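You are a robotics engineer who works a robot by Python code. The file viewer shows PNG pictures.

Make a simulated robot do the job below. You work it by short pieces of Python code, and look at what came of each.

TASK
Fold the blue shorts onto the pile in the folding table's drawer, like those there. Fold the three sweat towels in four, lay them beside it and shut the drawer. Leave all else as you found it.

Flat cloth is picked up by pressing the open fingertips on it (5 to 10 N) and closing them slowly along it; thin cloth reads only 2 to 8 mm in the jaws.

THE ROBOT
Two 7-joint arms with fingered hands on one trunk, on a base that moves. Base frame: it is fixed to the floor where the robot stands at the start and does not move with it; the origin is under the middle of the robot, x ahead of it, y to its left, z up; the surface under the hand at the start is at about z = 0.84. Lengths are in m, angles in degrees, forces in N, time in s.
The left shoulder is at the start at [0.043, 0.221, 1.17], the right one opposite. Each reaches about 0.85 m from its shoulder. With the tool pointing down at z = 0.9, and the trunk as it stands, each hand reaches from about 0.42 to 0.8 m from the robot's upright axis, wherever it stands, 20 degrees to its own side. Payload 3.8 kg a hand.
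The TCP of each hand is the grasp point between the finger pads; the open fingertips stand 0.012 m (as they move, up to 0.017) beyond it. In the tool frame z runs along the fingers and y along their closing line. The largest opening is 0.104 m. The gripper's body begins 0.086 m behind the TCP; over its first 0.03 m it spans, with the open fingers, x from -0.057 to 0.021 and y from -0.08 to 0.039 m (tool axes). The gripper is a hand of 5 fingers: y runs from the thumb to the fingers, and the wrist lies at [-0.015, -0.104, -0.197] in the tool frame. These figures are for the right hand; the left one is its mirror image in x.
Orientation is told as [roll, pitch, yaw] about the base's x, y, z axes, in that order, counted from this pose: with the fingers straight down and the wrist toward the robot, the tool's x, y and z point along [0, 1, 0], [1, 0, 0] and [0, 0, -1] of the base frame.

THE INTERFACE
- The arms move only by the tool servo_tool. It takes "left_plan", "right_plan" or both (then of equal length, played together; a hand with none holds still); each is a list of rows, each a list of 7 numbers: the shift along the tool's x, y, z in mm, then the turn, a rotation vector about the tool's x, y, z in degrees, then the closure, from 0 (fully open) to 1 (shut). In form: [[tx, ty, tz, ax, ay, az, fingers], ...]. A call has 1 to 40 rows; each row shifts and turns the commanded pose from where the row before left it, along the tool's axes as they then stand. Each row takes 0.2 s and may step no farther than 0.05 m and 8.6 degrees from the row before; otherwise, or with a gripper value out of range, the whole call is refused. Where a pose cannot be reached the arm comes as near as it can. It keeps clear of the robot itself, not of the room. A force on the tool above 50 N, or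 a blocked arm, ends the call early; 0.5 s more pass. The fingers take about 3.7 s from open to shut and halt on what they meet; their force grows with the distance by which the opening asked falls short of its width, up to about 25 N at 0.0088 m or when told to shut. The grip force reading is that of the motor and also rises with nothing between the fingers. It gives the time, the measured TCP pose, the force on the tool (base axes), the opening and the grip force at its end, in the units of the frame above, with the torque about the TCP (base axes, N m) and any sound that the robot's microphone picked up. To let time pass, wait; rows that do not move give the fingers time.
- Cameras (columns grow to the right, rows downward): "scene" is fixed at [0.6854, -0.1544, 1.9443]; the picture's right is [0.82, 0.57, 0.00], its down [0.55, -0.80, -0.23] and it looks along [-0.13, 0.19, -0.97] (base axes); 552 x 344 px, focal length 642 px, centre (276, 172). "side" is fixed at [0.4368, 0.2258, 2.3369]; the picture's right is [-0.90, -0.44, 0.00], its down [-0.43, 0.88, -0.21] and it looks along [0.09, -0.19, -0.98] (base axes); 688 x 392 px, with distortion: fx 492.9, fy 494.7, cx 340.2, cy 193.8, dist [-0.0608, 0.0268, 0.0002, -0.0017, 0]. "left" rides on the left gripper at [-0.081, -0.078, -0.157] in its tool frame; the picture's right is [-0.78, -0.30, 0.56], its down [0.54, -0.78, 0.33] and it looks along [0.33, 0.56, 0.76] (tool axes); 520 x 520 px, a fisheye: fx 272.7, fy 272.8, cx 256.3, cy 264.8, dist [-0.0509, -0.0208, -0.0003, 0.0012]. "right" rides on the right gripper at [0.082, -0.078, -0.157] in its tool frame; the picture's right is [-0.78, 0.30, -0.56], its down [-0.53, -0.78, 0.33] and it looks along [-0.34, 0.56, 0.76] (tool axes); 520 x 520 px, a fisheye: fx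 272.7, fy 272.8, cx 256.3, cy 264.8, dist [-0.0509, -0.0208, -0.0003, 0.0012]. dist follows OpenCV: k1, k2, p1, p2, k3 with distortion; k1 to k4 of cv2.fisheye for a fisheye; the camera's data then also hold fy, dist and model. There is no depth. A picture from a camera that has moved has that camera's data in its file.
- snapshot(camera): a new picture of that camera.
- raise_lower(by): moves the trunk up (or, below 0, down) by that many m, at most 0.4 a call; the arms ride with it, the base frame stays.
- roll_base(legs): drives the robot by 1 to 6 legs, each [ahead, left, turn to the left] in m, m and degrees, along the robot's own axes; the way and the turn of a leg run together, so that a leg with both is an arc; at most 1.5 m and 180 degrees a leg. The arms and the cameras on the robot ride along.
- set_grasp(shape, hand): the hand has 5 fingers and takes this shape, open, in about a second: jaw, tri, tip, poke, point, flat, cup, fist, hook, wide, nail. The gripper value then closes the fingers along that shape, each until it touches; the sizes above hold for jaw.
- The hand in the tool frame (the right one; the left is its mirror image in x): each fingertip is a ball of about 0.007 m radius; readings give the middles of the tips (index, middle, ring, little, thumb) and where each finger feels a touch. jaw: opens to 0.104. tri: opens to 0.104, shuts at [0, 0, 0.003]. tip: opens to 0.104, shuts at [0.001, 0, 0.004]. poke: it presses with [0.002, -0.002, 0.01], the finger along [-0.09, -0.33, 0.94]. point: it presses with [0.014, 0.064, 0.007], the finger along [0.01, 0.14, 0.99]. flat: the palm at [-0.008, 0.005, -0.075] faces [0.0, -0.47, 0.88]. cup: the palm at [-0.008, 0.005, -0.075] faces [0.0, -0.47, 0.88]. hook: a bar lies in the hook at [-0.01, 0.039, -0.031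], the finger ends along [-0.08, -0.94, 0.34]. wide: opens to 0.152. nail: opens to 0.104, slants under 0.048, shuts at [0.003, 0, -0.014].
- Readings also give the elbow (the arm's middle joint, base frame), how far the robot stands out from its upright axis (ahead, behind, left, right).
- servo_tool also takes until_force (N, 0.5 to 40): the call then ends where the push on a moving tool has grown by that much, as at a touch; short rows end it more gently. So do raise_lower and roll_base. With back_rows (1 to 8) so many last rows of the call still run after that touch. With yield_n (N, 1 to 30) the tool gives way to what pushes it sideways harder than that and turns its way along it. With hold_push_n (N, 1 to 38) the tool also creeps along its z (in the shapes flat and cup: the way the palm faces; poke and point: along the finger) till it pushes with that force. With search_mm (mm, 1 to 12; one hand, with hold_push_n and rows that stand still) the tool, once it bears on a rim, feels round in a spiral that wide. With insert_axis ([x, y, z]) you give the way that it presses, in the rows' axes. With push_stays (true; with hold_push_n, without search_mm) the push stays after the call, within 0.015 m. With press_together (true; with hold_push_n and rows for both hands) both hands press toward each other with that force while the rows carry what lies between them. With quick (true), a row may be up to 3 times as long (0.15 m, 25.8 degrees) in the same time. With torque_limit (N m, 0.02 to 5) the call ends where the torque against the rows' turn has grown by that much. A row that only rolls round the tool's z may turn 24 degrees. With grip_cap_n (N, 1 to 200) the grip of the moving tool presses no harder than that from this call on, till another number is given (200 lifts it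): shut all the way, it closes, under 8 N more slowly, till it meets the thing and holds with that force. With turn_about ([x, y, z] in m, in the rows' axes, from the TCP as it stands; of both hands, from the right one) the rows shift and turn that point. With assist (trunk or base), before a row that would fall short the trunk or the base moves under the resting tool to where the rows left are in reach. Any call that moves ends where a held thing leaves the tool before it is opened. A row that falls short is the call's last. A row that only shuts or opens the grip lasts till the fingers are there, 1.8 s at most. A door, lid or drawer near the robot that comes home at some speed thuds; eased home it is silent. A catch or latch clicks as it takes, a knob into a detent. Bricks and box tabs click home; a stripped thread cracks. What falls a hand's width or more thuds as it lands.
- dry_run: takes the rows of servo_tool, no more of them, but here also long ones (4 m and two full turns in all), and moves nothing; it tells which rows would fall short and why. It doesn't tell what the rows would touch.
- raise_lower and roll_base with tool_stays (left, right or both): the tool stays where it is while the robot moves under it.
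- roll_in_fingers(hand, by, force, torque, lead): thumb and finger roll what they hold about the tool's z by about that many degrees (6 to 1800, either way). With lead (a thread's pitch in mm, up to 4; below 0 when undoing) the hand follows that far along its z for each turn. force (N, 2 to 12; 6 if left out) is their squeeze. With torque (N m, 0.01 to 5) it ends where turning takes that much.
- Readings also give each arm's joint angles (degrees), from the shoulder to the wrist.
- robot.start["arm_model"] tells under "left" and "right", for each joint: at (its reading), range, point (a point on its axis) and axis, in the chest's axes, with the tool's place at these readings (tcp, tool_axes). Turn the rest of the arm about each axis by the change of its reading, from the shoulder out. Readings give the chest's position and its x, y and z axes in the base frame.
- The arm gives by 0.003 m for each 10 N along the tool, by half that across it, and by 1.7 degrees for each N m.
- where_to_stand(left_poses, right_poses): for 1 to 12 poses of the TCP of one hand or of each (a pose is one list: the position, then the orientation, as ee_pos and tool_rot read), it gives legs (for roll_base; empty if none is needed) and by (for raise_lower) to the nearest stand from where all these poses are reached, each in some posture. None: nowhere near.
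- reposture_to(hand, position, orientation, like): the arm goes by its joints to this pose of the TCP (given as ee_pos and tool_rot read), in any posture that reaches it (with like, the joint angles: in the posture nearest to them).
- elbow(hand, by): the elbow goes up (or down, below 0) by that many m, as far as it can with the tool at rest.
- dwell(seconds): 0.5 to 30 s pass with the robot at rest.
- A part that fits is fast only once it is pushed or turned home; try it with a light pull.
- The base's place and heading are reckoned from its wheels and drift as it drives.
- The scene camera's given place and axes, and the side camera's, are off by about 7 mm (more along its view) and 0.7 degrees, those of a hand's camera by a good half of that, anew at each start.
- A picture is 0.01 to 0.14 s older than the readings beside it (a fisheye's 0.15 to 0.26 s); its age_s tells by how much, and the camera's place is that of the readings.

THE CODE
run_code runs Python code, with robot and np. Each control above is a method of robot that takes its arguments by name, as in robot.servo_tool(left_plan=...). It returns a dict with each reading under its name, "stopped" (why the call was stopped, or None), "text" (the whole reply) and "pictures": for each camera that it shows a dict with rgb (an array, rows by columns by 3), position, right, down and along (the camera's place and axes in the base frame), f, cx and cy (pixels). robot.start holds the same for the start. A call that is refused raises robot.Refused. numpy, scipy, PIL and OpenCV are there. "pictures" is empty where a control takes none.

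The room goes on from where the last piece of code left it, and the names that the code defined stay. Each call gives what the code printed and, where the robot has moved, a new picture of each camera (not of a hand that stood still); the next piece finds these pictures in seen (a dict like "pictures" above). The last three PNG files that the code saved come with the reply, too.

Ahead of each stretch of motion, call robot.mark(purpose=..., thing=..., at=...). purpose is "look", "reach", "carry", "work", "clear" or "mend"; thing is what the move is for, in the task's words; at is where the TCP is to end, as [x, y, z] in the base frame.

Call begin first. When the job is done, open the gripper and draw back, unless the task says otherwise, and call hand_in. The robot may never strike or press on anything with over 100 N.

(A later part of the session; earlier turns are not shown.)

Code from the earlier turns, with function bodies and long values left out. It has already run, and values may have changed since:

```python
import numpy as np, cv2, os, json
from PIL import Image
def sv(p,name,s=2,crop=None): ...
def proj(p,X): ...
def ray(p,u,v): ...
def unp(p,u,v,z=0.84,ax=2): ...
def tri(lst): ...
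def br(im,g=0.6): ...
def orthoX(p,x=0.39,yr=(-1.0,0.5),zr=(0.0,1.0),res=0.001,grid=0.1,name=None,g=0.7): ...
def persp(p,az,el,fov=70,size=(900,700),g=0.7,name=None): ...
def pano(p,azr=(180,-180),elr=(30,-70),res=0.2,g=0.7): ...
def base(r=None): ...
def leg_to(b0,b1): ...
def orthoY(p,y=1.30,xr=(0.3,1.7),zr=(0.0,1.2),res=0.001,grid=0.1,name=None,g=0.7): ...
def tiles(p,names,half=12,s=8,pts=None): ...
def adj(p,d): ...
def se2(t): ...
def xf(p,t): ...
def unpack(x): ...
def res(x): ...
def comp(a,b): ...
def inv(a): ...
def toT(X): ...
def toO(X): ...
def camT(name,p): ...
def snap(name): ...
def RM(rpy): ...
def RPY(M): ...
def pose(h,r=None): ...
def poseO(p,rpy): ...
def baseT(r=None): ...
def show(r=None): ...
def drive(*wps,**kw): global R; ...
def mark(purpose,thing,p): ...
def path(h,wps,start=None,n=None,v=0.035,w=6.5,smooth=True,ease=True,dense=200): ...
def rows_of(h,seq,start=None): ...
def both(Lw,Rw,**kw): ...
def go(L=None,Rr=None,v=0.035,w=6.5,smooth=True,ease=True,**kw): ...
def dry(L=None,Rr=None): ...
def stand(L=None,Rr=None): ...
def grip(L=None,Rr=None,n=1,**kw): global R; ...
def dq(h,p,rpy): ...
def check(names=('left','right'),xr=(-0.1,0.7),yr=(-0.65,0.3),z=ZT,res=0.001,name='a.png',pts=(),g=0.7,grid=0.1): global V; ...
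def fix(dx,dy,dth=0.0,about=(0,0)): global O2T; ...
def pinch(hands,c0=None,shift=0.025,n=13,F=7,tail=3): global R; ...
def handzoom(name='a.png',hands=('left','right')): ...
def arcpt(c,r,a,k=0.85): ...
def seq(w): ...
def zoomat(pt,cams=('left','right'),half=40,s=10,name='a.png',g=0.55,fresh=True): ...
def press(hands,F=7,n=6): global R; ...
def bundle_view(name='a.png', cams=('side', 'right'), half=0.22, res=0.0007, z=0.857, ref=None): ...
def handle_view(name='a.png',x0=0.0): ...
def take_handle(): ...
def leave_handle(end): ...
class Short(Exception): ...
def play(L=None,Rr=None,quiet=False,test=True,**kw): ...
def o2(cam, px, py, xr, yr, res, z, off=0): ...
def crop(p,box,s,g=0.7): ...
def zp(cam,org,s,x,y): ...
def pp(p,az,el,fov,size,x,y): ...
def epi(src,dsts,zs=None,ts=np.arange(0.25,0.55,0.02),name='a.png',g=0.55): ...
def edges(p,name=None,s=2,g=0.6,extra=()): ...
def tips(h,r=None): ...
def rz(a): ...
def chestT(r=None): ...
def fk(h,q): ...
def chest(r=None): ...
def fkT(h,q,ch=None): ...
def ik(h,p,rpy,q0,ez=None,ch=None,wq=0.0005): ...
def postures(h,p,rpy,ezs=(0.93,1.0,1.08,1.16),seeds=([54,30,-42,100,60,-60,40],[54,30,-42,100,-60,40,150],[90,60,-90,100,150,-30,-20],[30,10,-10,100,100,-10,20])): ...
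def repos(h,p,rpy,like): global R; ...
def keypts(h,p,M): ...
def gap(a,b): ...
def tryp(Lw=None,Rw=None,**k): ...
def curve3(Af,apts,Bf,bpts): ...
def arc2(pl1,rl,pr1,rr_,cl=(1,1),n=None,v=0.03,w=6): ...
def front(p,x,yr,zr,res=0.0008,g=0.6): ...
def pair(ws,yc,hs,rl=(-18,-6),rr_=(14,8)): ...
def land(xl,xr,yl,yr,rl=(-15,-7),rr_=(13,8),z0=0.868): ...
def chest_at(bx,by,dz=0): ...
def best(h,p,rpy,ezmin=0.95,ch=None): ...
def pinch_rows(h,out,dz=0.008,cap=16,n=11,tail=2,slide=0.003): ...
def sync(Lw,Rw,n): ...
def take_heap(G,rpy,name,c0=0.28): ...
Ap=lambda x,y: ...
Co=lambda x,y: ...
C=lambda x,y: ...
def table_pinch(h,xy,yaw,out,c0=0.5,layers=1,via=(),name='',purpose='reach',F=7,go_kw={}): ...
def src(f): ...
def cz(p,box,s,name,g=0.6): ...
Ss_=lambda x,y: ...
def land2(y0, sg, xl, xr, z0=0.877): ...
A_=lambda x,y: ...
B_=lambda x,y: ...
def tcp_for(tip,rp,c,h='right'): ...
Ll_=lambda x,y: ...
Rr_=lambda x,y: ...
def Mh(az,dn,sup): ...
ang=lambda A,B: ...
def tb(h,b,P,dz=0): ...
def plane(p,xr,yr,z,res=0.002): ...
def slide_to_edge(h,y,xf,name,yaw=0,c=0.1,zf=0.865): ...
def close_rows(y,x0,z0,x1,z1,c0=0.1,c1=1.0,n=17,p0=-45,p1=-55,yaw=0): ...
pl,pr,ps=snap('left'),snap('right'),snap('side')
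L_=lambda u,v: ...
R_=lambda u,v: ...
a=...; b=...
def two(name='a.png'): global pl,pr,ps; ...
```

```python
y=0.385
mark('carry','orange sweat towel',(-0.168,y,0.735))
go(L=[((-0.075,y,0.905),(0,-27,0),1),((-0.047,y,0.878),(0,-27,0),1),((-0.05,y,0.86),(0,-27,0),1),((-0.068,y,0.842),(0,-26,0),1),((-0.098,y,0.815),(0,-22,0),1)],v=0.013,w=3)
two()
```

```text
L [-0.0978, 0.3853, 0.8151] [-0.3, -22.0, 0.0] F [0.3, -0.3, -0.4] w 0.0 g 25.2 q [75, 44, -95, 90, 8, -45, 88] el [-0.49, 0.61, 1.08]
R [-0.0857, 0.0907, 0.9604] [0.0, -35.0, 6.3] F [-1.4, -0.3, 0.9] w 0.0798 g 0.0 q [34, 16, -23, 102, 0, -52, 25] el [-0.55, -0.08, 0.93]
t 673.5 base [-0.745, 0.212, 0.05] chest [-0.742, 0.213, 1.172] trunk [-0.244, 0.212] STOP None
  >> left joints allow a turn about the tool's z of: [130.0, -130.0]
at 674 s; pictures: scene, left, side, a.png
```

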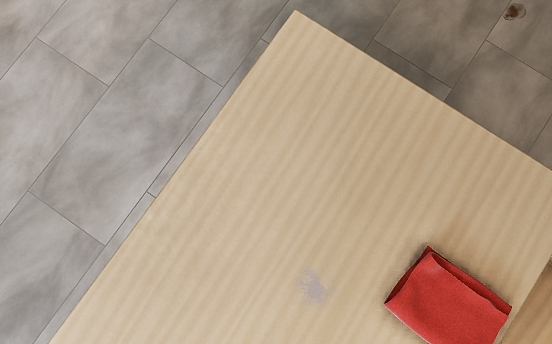

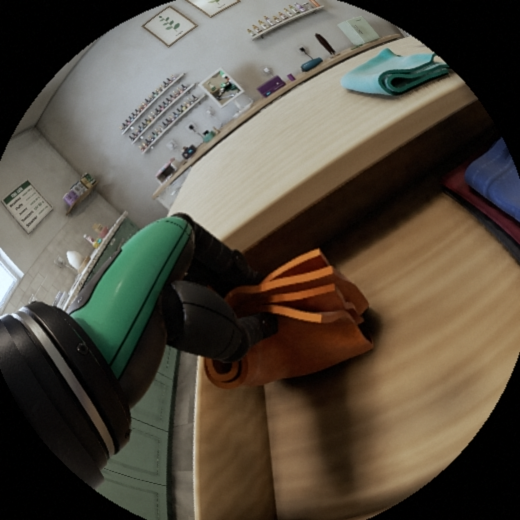

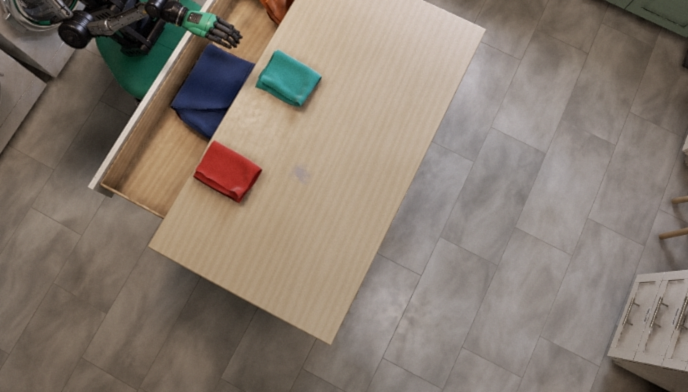

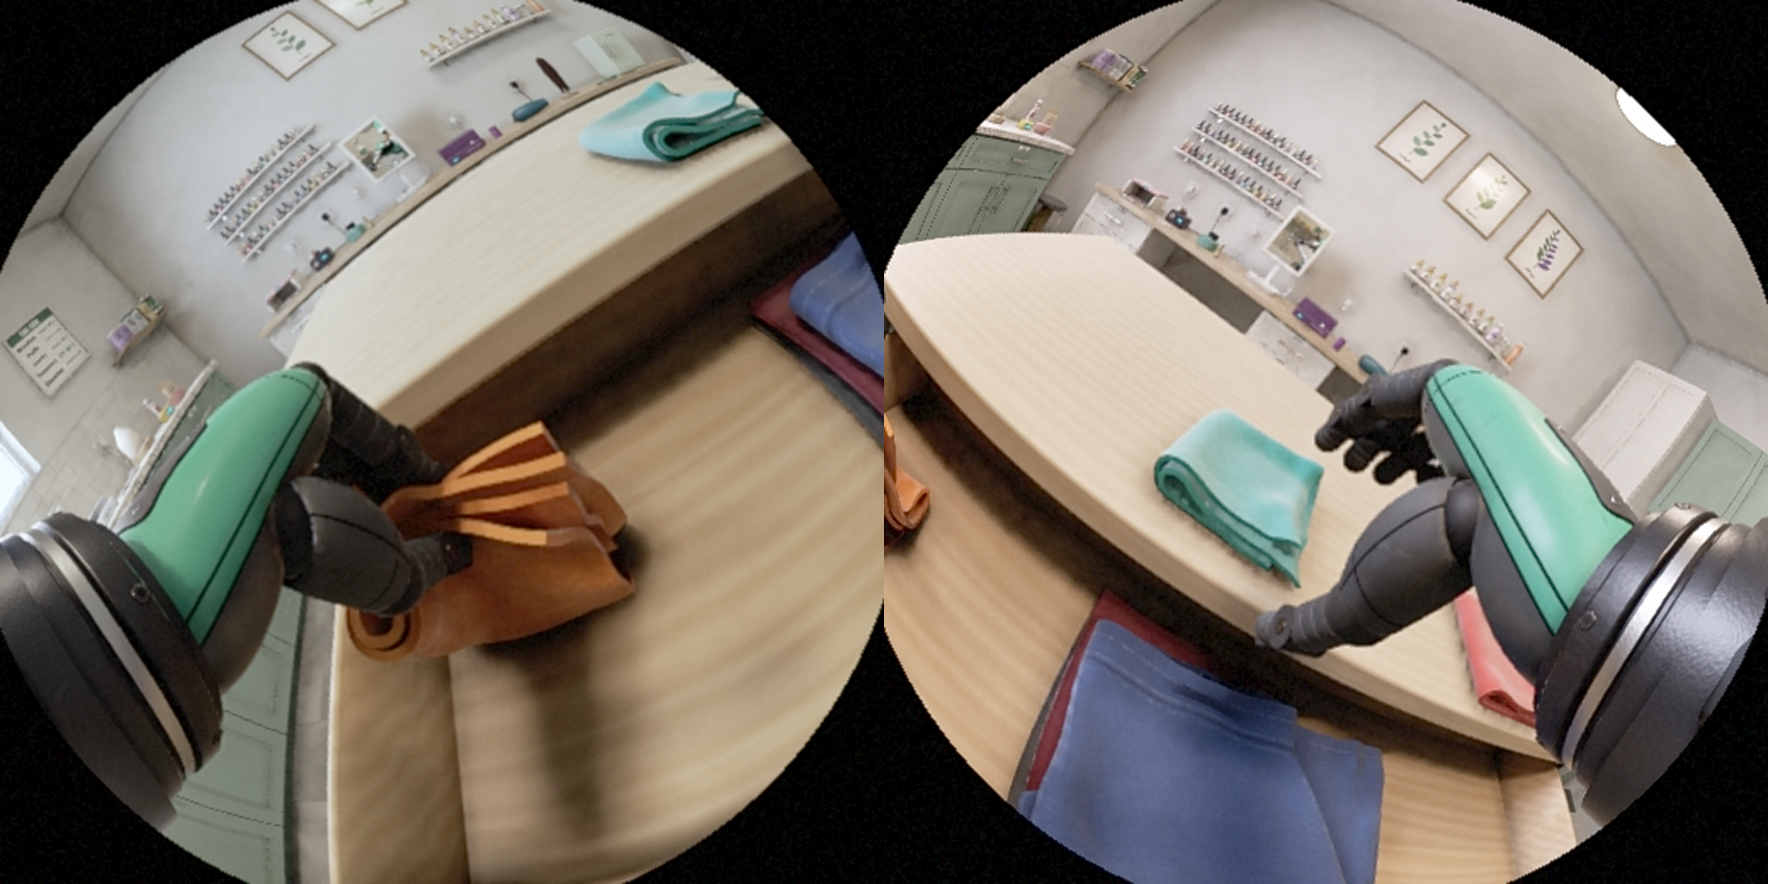

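```python
go(L=[((-0.125,y,0.79),(0,-17,0),1),((-0.15,y,0.762),(0,-11,0),1),((-0.168,y,0.737),(0,-7,0),1)],v=0.012,w=3,until_force=5)
two()
```

```text
L [-0.1682, 0.3844, 0.7359] [0.1, -7.0, 0.2] F [0.2, -0.3, -0.1] w 0.0 g 25.0 q [72, 44, -98, 91, 21, -47, 82] el [-0.5, 0.62, 1.07]
R [-0.0857, 0.0908, 0.9604] [0.0, -35.0, 6.3] F [-1.4, -0.3, 0.8] w 0.0798 g 0.0 q [34, 16, -23, 102, 0, -52, 25] el [-0.55, -0.08, 0.93]
t 678.3 base [-0.745, 0.212, 0.05] chest [-0.742, 0.213, 1.172] trunk [-0.244, 0.212] STOP None
  >> left joints allow a turn about the tool's z of: [40.0, -120.0]
at 678 s; pictures: scene, left, side, a.png
```

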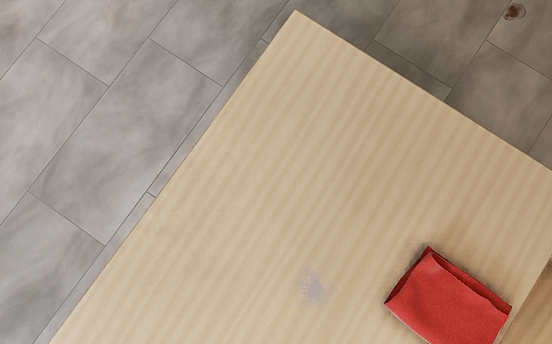

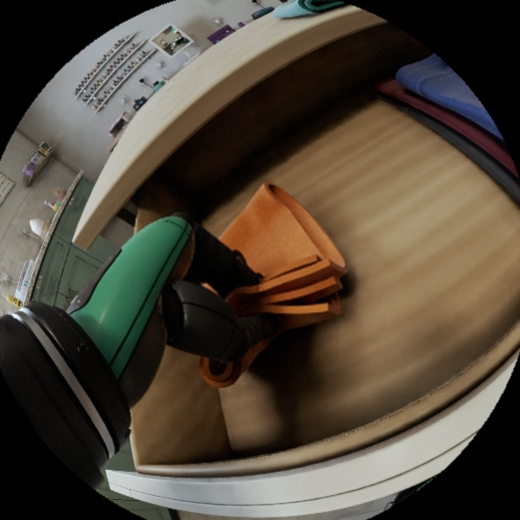

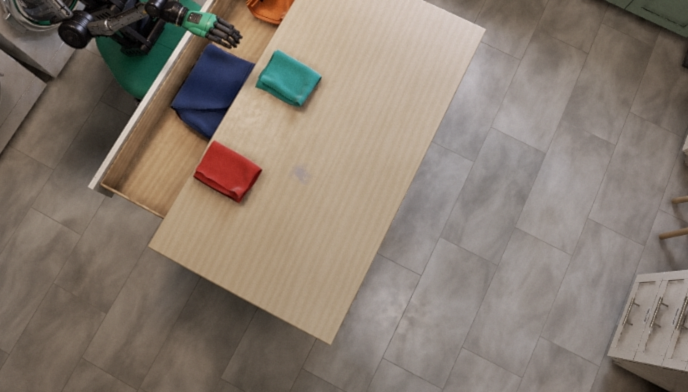

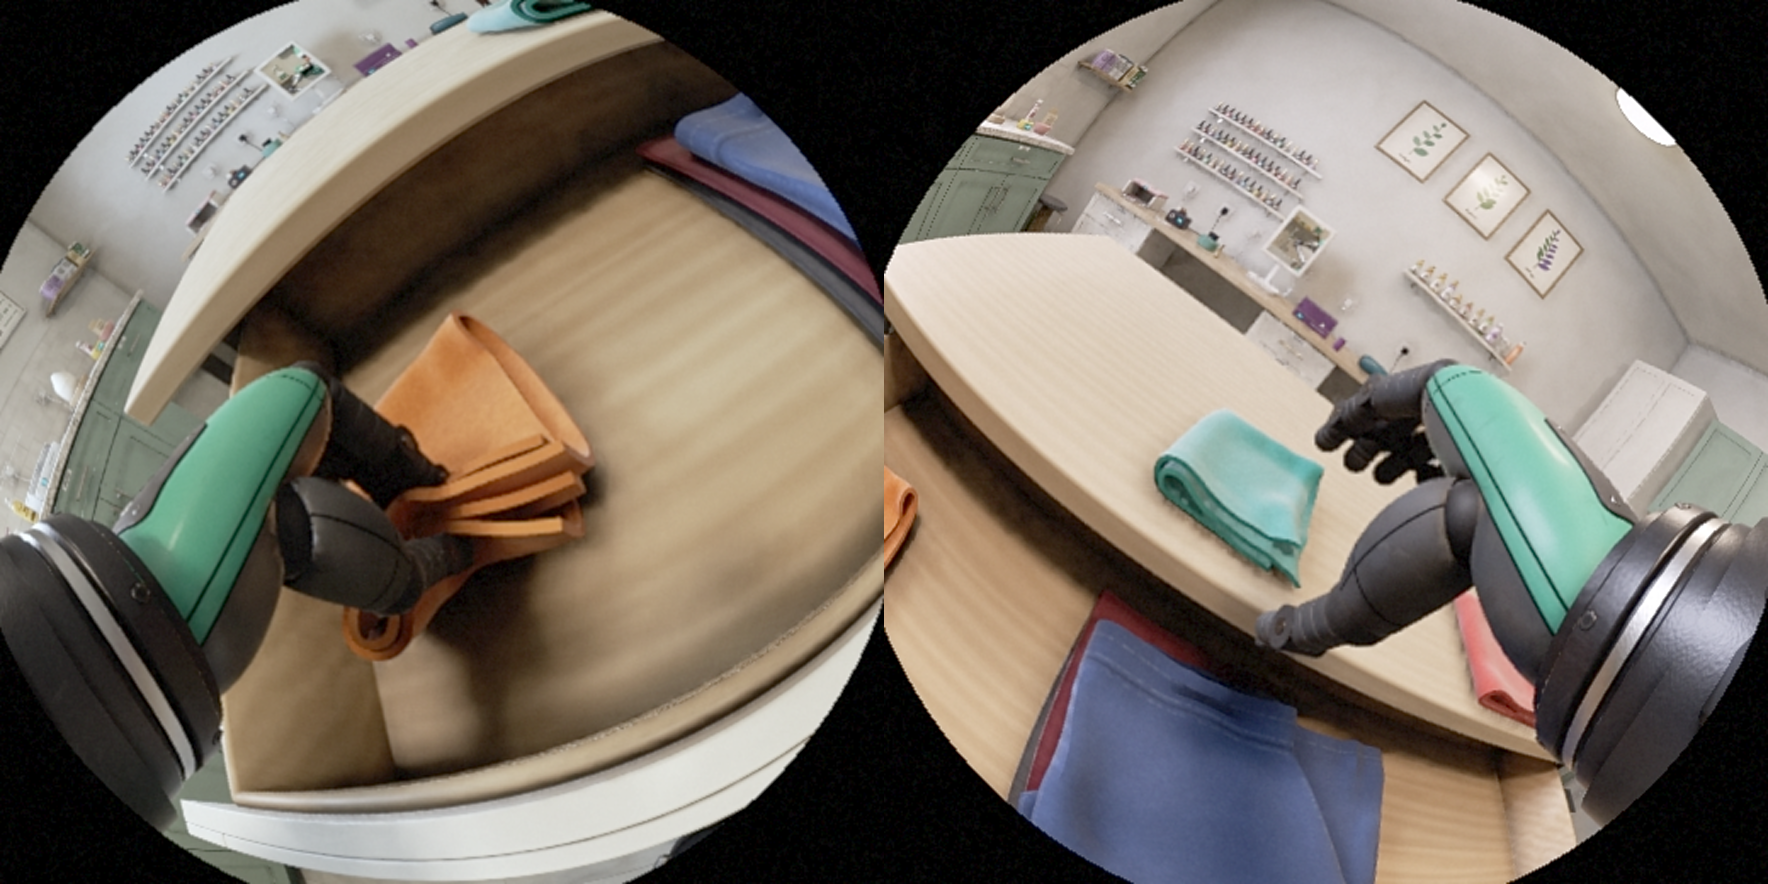

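```python
for n,uv,z in [('inner wall top in',(500,765),0.79),('inner wall top in',(800,640),0.79),('white in',(450,815),0.81),('white out',(450,862),0.81),('white out2',(450,878),0.81),('corner foot',(397,778),0.70),('tail',(455,313),0.72),('side',(590,460),0.705),('pile',(650,170),0.70),('pile',(880,345),0.70)]:
    print(n,unp(pl,uv[0]/1.7,uv[1]/1.7,z).round(3))
print(tips('left').round(3))
p,M=pose('left')
for q in [(0,-0.08,-0.086),(0,-0.068,-0.06),(0,-0.08,-0.116),(0,-0.104,-0.197)]: print(q,(p+M@q).round(3))
cz(pl,(180,170,380,410),5,'b.png',0.55)
```

```text
inner wall top in [-0.266  0.354  0.79 ]
inner wall top in [-0.27   0.285  0.79 ]
white in [-0.274  0.356  0.81 ]
white out [-0.286  0.359  0.81 ]
white out2 [-0.29  0.36  0.81]
corner foot [-0.263  0.463  0.7  ]
tail [-0.025  0.339  0.72 ]
side [-0.156  0.316  0.705]
pile [0.019 0.153 0.7  ]
pile [-0.2    0.149  0.7  ]
[[-0.16   0.377  0.732]
 [-0.161  0.396  0.732]
 [-0.169  0.411  0.738]
 [-0.168  0.427  0.748]
 [-0.179  0.383  0.732]]
(0, -0.08, -0.086) [-0.258  0.384  0.812]
(0, -0.068, -0.06) [-0.243  0.384  0.787]
(0, -0.08, -0.116) [-0.262  0.384  0.841]
(0, -0.104, -0.197) [-0.295  0.383  0.919]
at 678 s; pictures: b.png
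```

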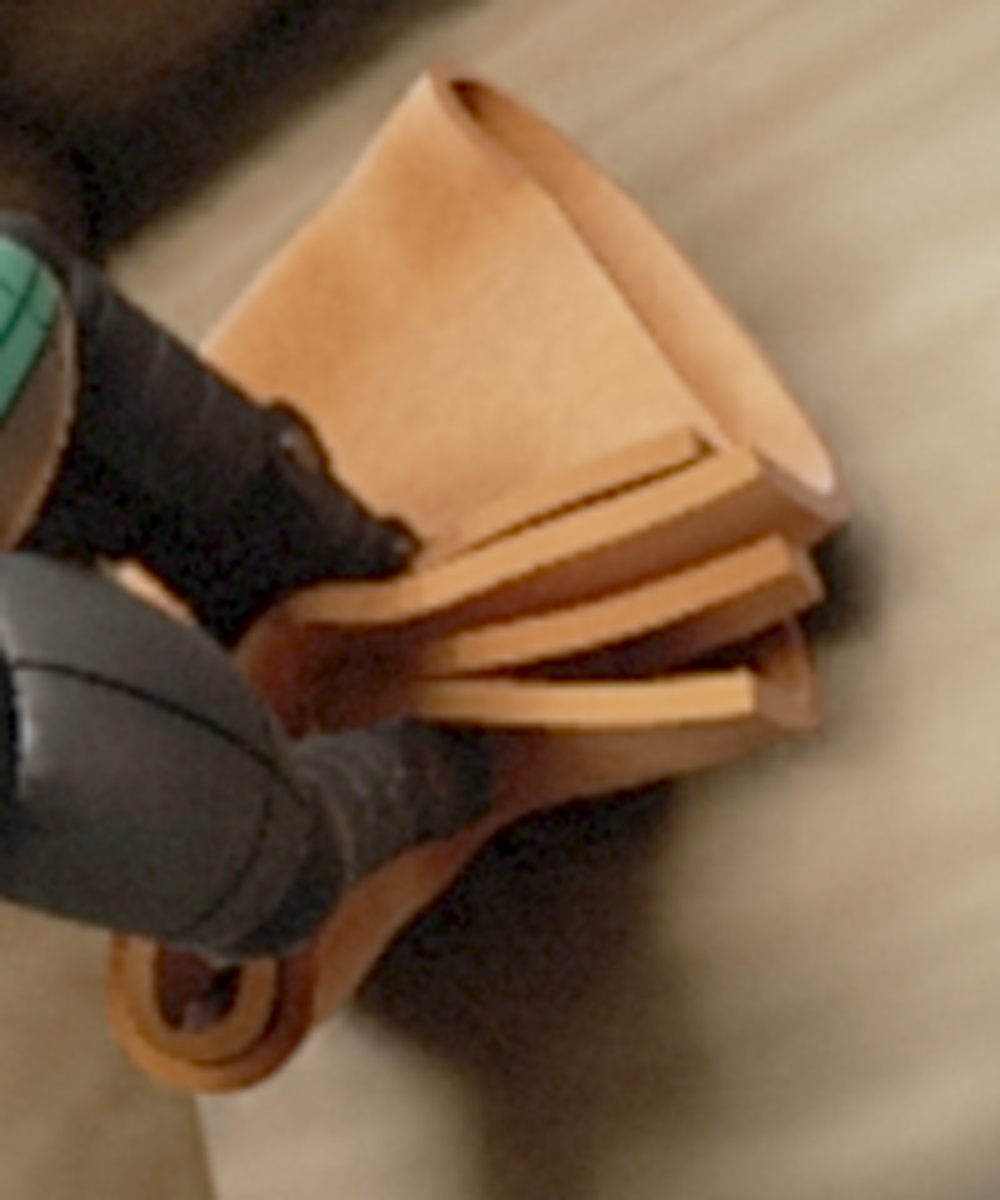

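```python
mark('clear','orange sweat towel',(-0.197,y,0.748))
W=[((-0.173,y,0.736),(0,-6,0),1),((-0.179,y,0.736),(0,-4,0),1),((-0.184,y,0.736),(0,-3,0),0.93),((-0.187,y,0.737),(0,-2,0),0.87),((-0.189,y,0.738),(0,-1,0),0.81),((-0.191,y,0.739),(0,0,0),0.75),((-0.193,y,0.741),(0,1,0),0.69),((-0.195,y,0.743),(0,2,0),0.63),((-0.197,y,0.746),(0,2,0),0.57),((-0.197,y,0.749),(0,2,0),0.52)]
play(seq(W),None,until_force=6)
two()
```

```text
L [-0.1966, 0.3853, 0.7495] [0.0, 1.7, -0.2] F [-0.1, -0.4, 0.3] w 0.0486 g 0.0 q [77, 46, -100, 95, 36, -51, 73] el [-0.49, 0.62, 1.08]
R [-0.0857, 0.0907, 0.9604] [0.0, -35.0, 6.3] F [-1.4, -0.2, 0.9] w 0.0798 g 0.1 q [34, 16, -23, 102, 0, -52, 25] el [-0.55, -0.08, 0.93]
t 681.0 base [-0.745, 0.212, 0.05] chest [-0.742, 0.213, 1.172] trunk [-0.244, 0.212] STOP None
  >> left joints allow a turn about the tool's z of: [30.0, -120.0]
at 681 s; pictures: scene, left, side, a.png
```

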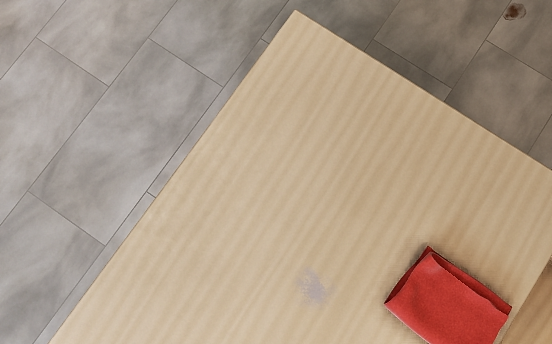

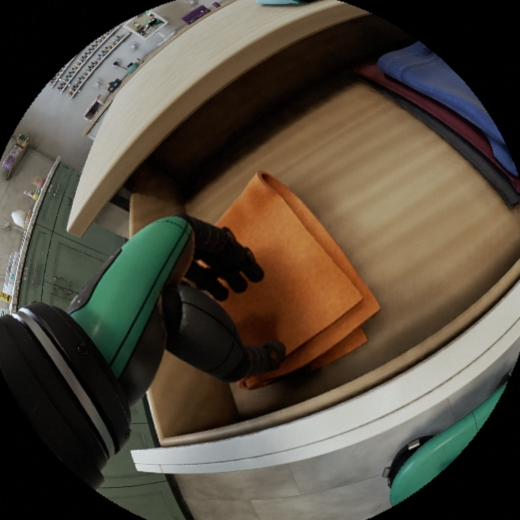

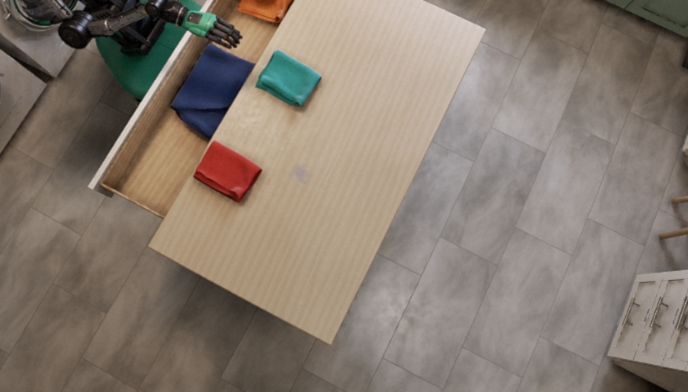

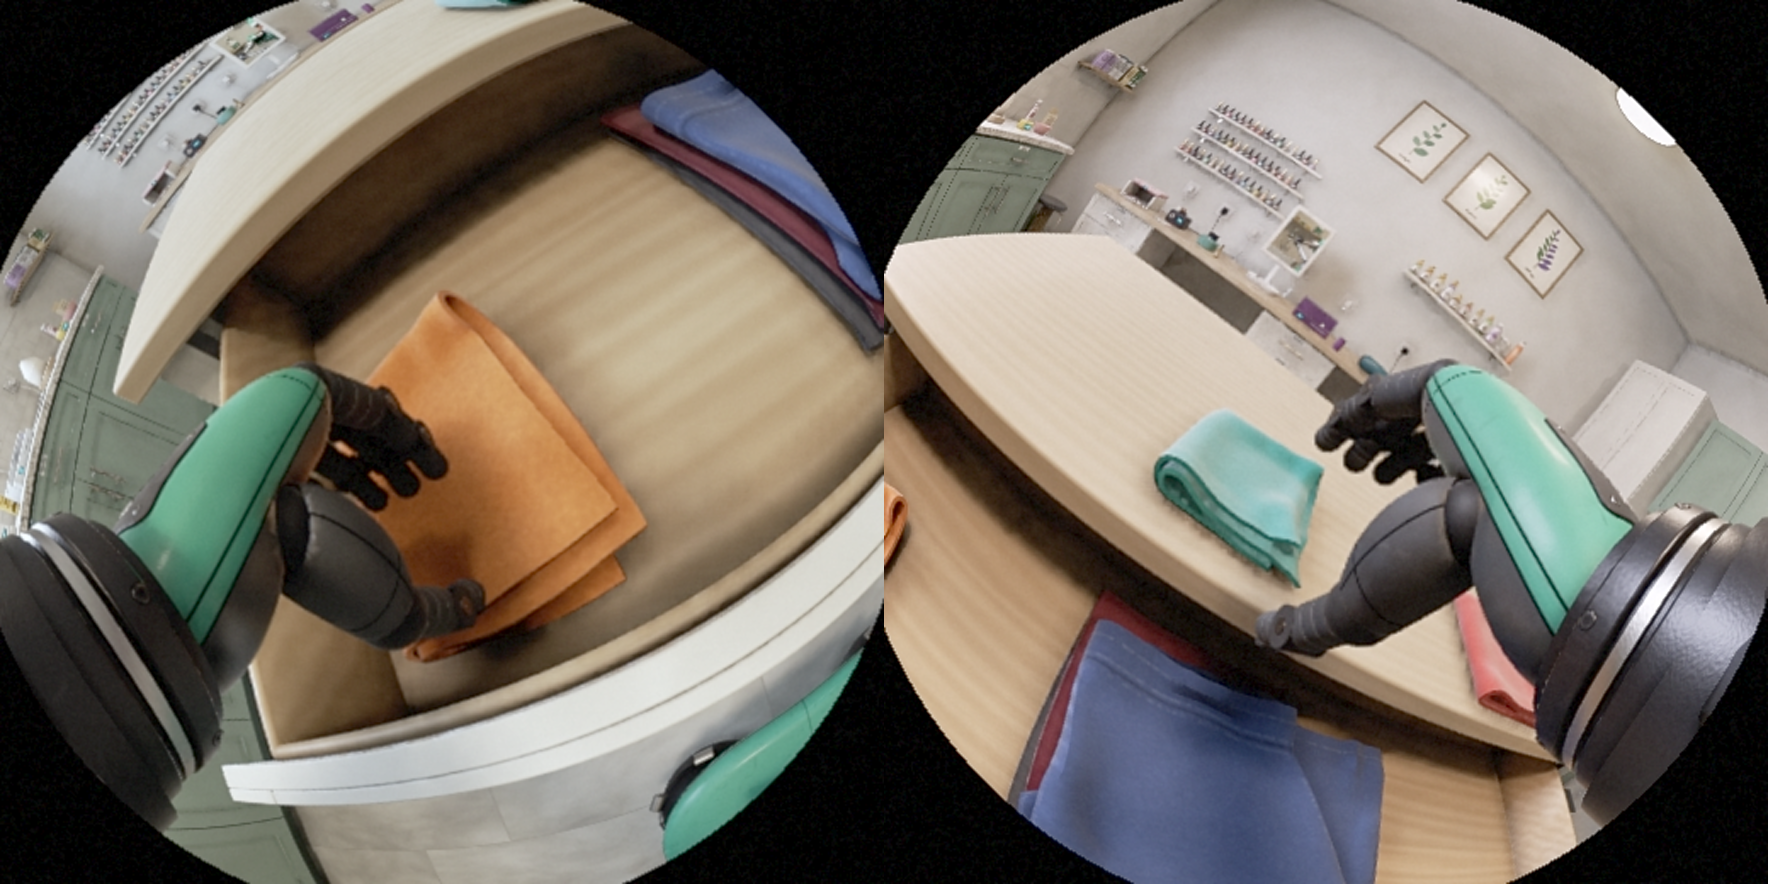

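```python
for n,uv,z in [('2nd corner',(645,525),0.712),('top corner',(616,509),0.717),('bottom corner',(624,578),0.703),('tail',(445,292),0.725),('mid',(560,400),0.708),('pile',(612,137),0.70),('pile',(872,352),0.70)]:
    print(n,unp(pl,uv[0]/1.7,uv[1]/1.7,z).round(3))
mark('clear','orange sweat towel',(-0.13,0.36,0.93))
go(L=[((-0.193,y,0.80),(0,0,0),0.52),((-0.17,0.38,0.87),(0,-15,-4),0.52),((-0.13,0.36,0.93),(0,-33,-12),0.52)],v=0.03,w=5)
two()
check(('left','right','side'),xr=(-0.3,0.3),yr=(-0.1,0.5),z=0.852,res=0.001,name='b.png',grid=0.05)
```

```text
2nd corner [-0.228  0.309  0.712]
top corner [-0.216  0.317  0.717]
bottom corner [-0.242  0.329  0.703]
tail [-0.051  0.336  0.725]
mid [-0.15   0.315  0.708]
pile [0.025 0.151 0.7  ]
pile [-0.23   0.144  0.7  ]
L [-0.1289, 0.3601, 0.9292] [0.1, -32.5, -12.0] F [-0.1, -0.1, -0.3] w 0.049 g 0.0 q [80, 56, -92, 110, 4, -42, 85] el [-0.52, 0.66, 1.11]
R [-0.0857, 0.0908, 0.9605] [0.0, -35.0, 6.3] F [-1.5, -0.1, 1.1] w 0.0798 g 0.2 q [34, 16, -23, 102, 0, -52, 25] el [-0.55, -0.08, 0.93]
t 683.8 base [-0.745, 0.212, 0.05] chest [-0.742, 0.213, 1.172] trunk [-0.244, 0.212] STOP None
  >> left joints allow a turn about the tool's z of: [330.0, -140.0]
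at 684 s; pictures: scene, left, side, a.png, b.png
```

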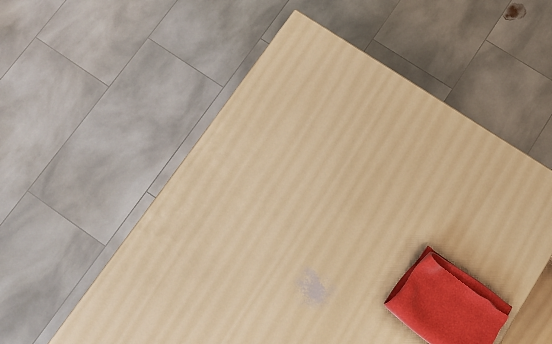

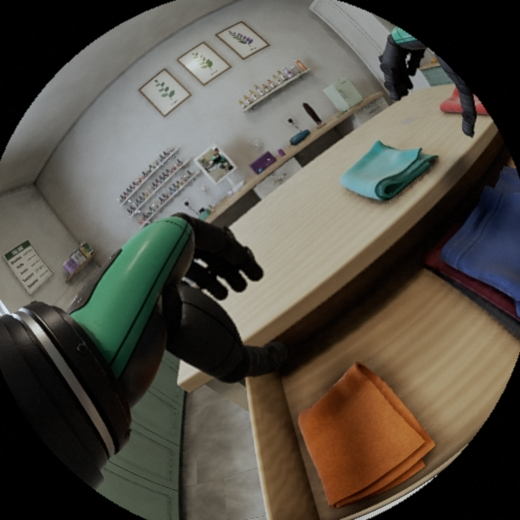

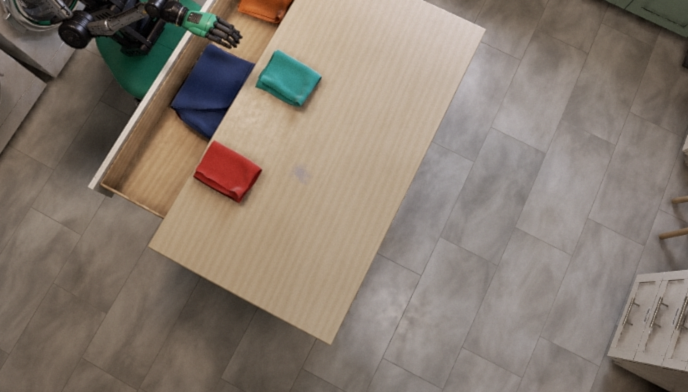

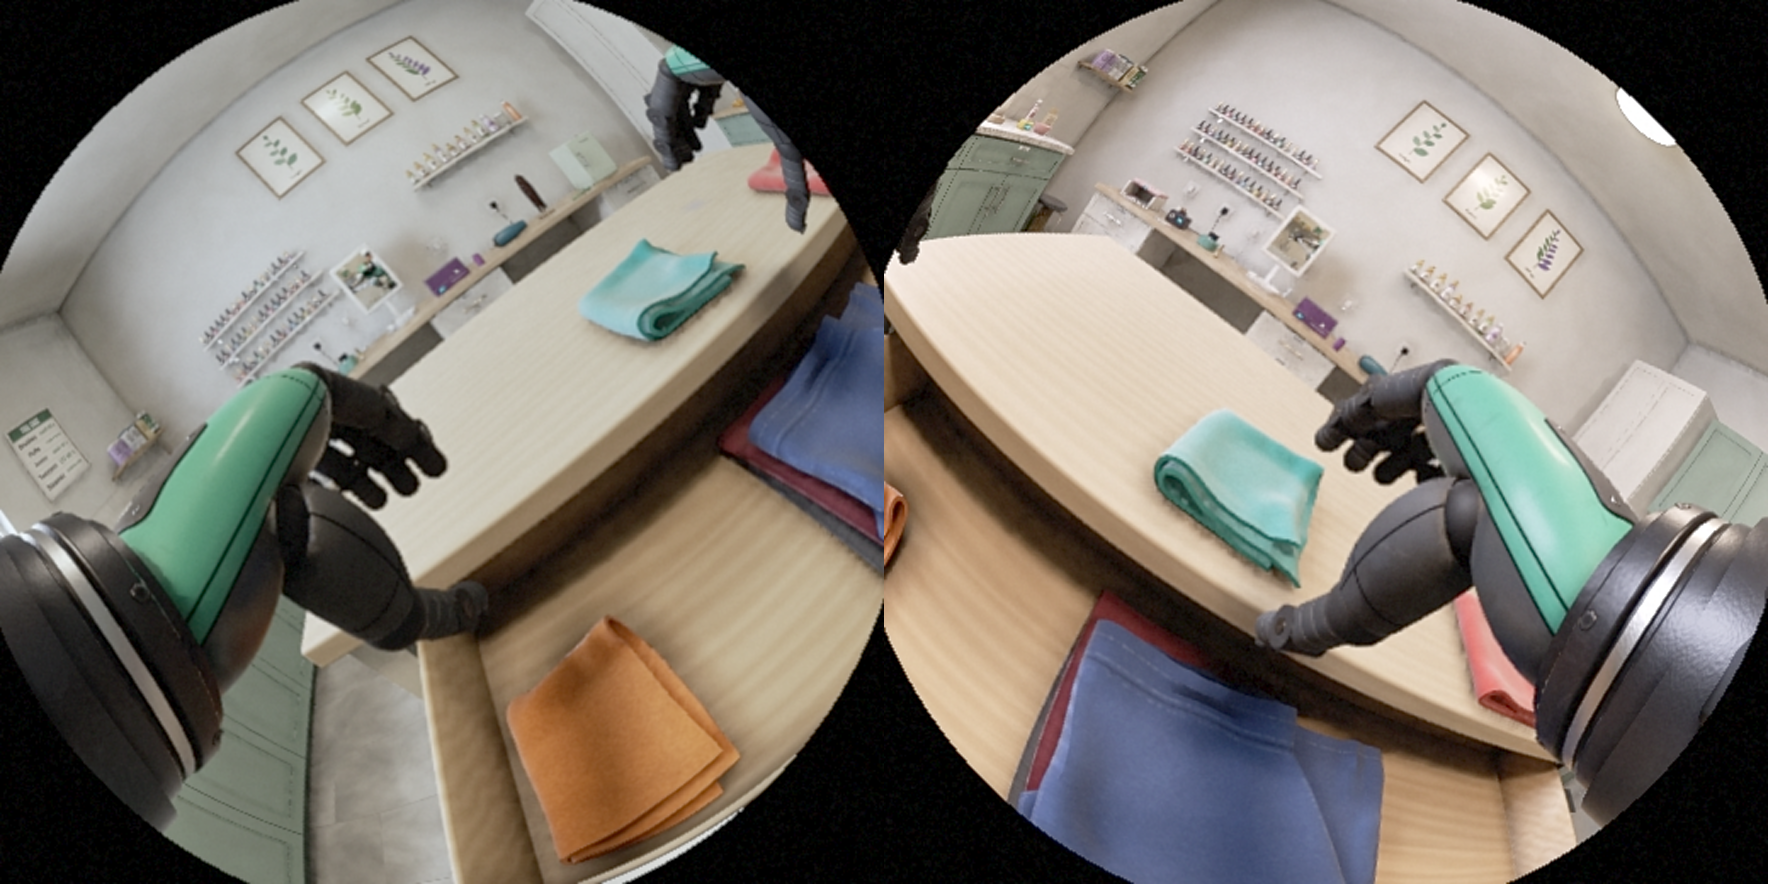

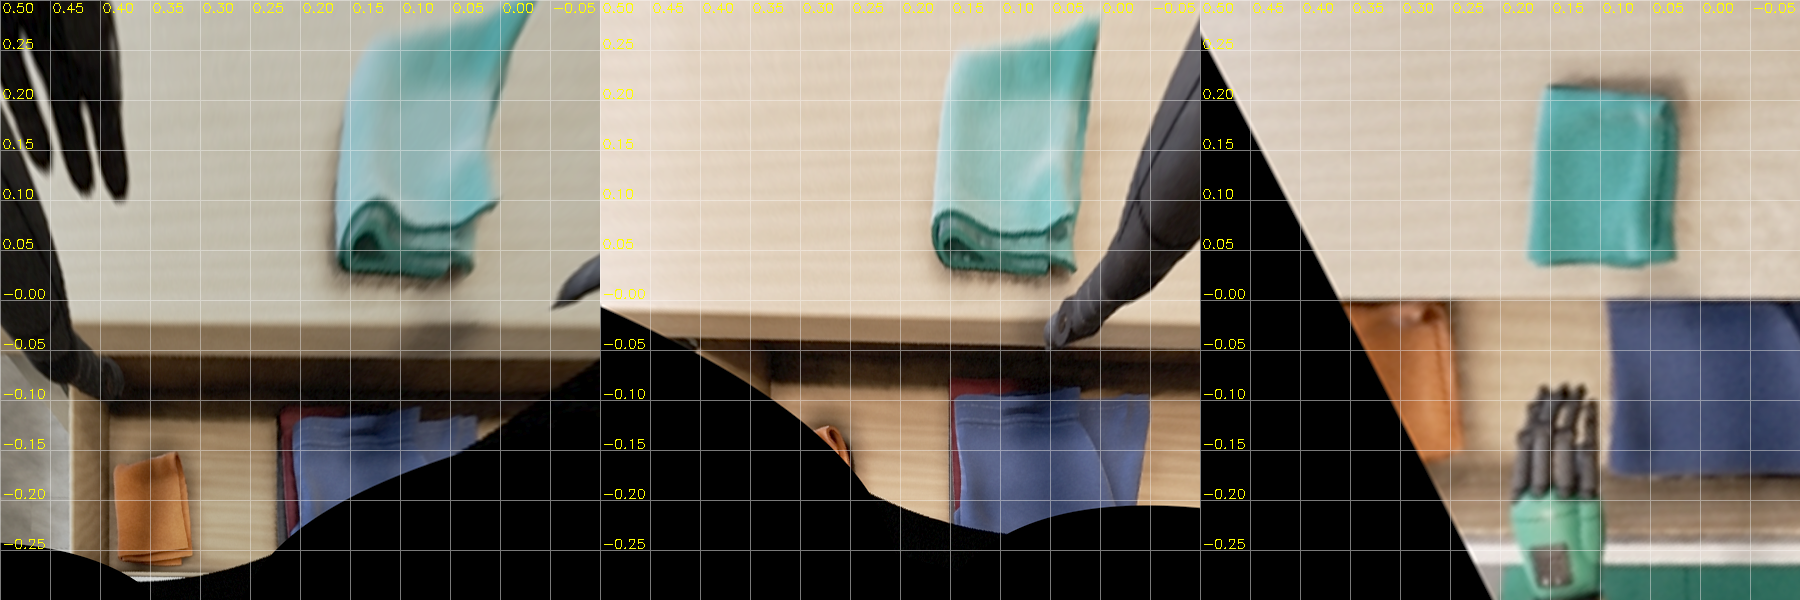

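```python
slide_to_edge('right',0.098,0.067,'teal sweat towel',yaw=-3,c=0.07,zf=0.87)
two()
zoomat((0.04,0.098,0.85),cams=('left','right'),half=70,s=6,name='c.png')
```

```text
L [-0.1293, 0.3606, 0.929] [0.1, -32.6, -11.9] F [0.2, -0.1, 0.3] w 0.049 g 0.0 q [80, 56, -92, 110, 4, -42, 85] el [-0.52, 0.66, 1.11]
R [0.0252, 0.0996, 0.8311] [0.1, -45.3, -3.3] F [-1.9, -0.8, 3.2] w 0.0961 g 0.1 q [47, 2, -30, 48, -65, -23, 88] el [-0.5, -0.01, 0.96]
t 687.6 base [-0.745, 0.212, 0.05] chest [-0.742, 0.213, 1.172] trunk [-0.244, 0.212] STOP stopped in row 7 (right hand): the force on the tool changed by as much as was asked; the commanded pose now lies on the row's line, as far along as the tool got
  >> right joints allow a turn about the tool's z of: [50.0, -90.0] | stopped in row 7 (right hand): the force on the tool changed by as much as was asked; the commanded pose now lies on the row's line, as far along as the tool got
[[ 0.067  0.103  0.867]
 [ 0.067  0.085  0.869]
 [ 0.063  0.071  0.871]
 [ 0.048  0.056  0.881]
 [-0.012  0.101  0.789]] None
at 688 s; pictures: scene, right, side, a.png, c.png
```

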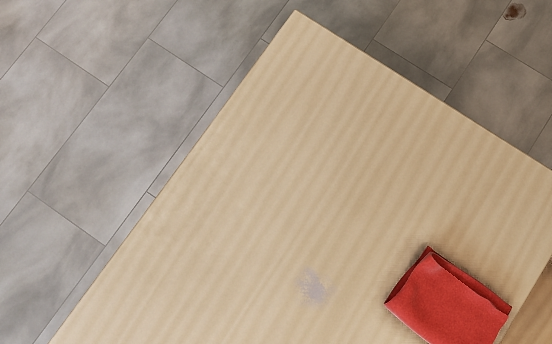

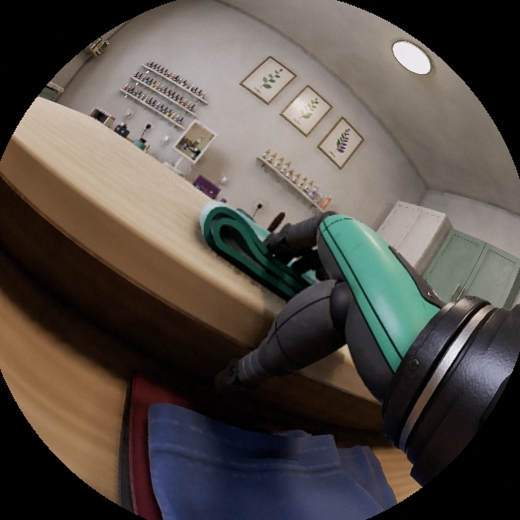

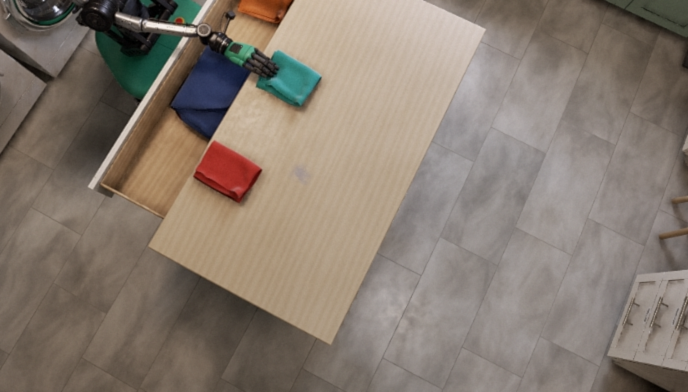

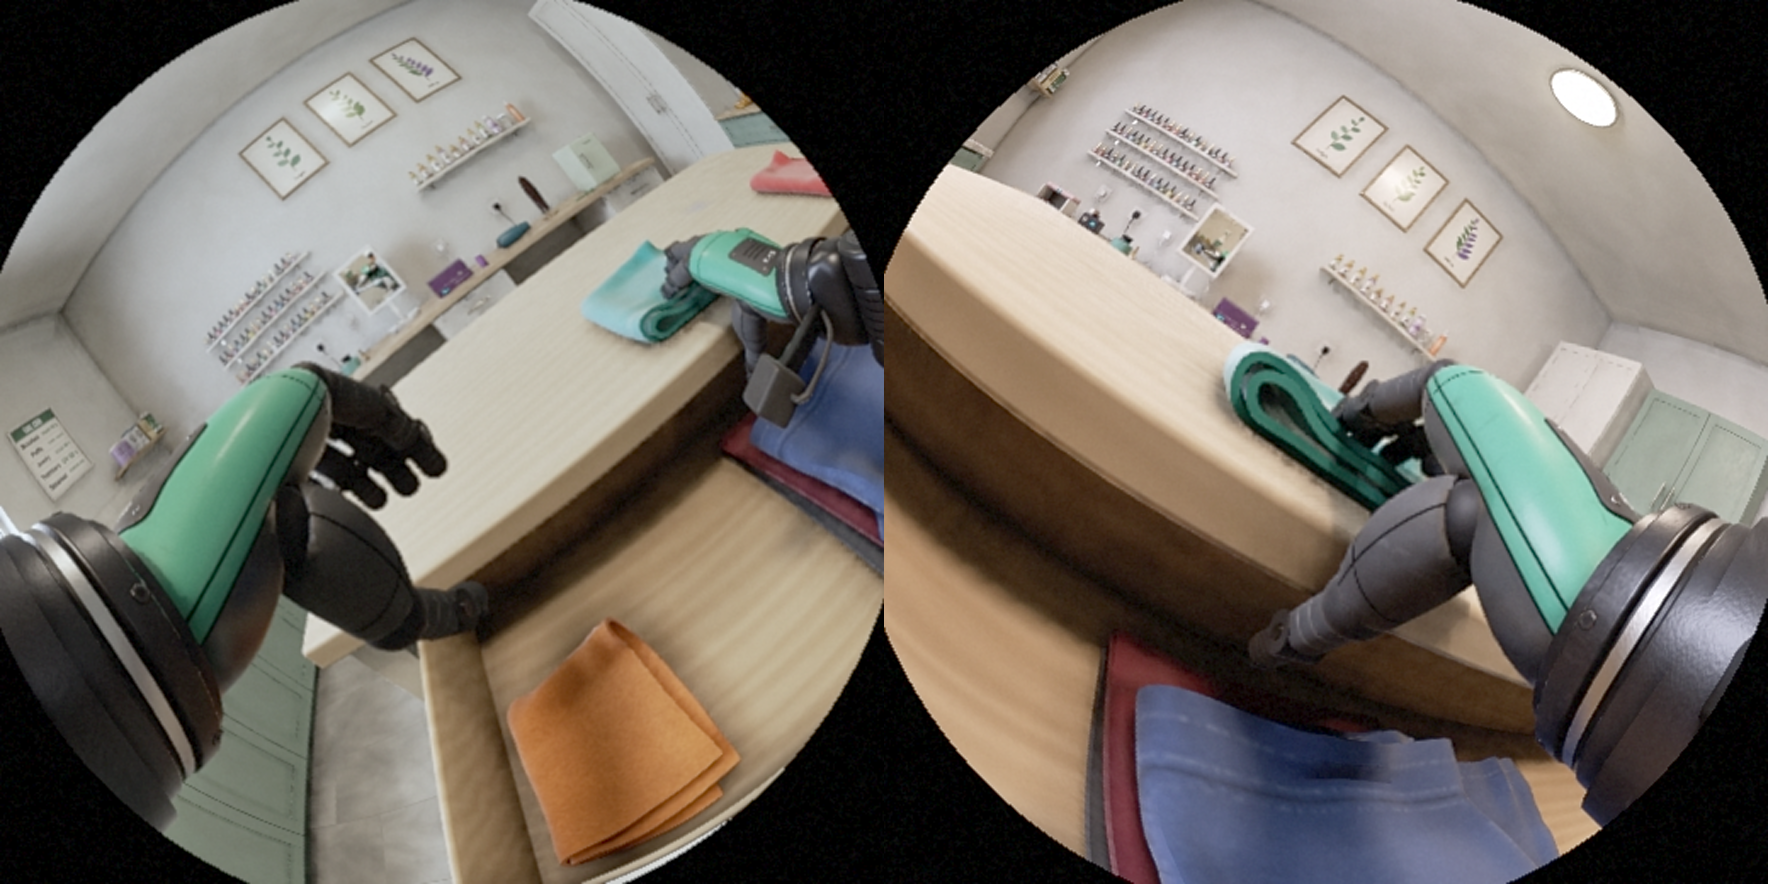

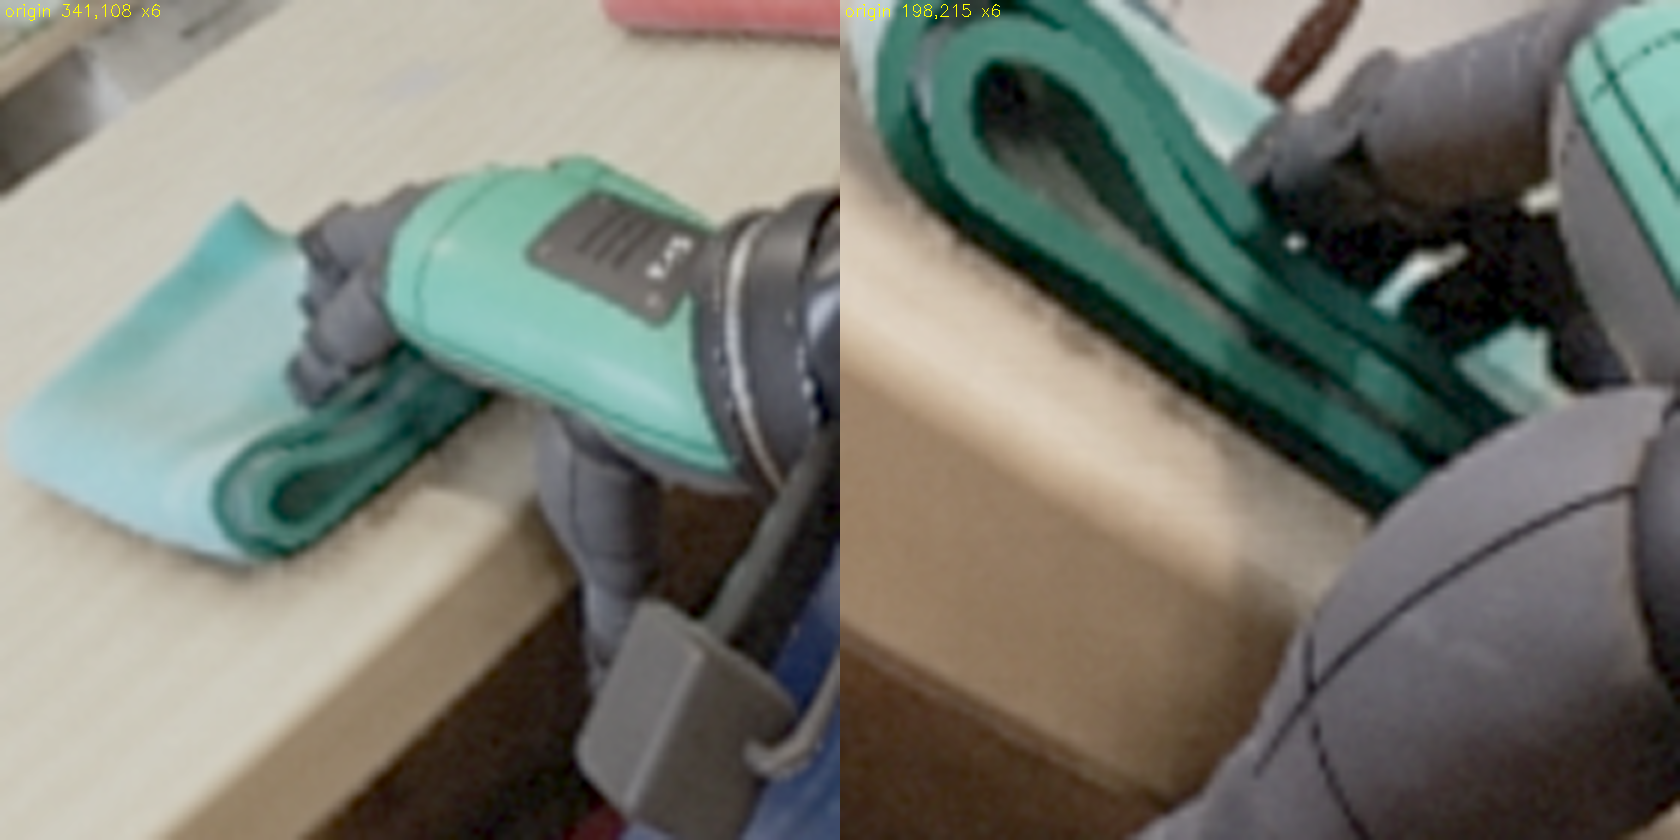

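```python
def tipref(h,c):
    p,M=pose(h); return p+M@[0,0.0075+(1-c)*0.052,0.004]
t0=tipref('right',0.07); print(t0)
e=tcp_for((0.008,t0[1],t0[2]-0.0008),(0,-45,0),0.07)
mark('work','teal sweat towel',e)
go(Rr=[(e,(0,-45,0),0.07)],v=0.007)
print(tips('right').round(3))
two()
zoomat((-0.005,0.098,0.845),cams=('left','right'),half=70,s=6,name='c.png')
```

```text
[0.06724845 0.09724427 0.86799168]
L [-0.1294, 0.3606, 0.9292] [0.1, -32.6, -11.9] F [0.2, -0.2, 0.2] w 0.049 g 0.1 q [80, 56, -92, 110, 4, -42, 85] el [-0.52, 0.66, 1.11]
R [-0.0345, 0.0972, 0.8308] [-0.2, -45.0, 0.4] F [-2.0, -0.6, 4.1] w 0.0961 g 0.1 q [34, 12, -33, 72, -48, -27, 74] el [-0.55, -0.05, 0.92]
t 690.7 base [-0.745, 0.212, 0.05] chest [-0.742, 0.213, 1.171] trunk [-0.244, 0.212] STOP None
  >> right joints allow a turn about the tool's z of: [130.0, -160.0]
[[ 0.007  0.103  0.867]
 [ 0.008  0.086  0.867]
 [ 0.005  0.071  0.87 ]
 [-0.009  0.056  0.88 ]
 [-0.072  0.096  0.789]]
at 691 s; pictures: scene, right, side, a.png, c.png
```

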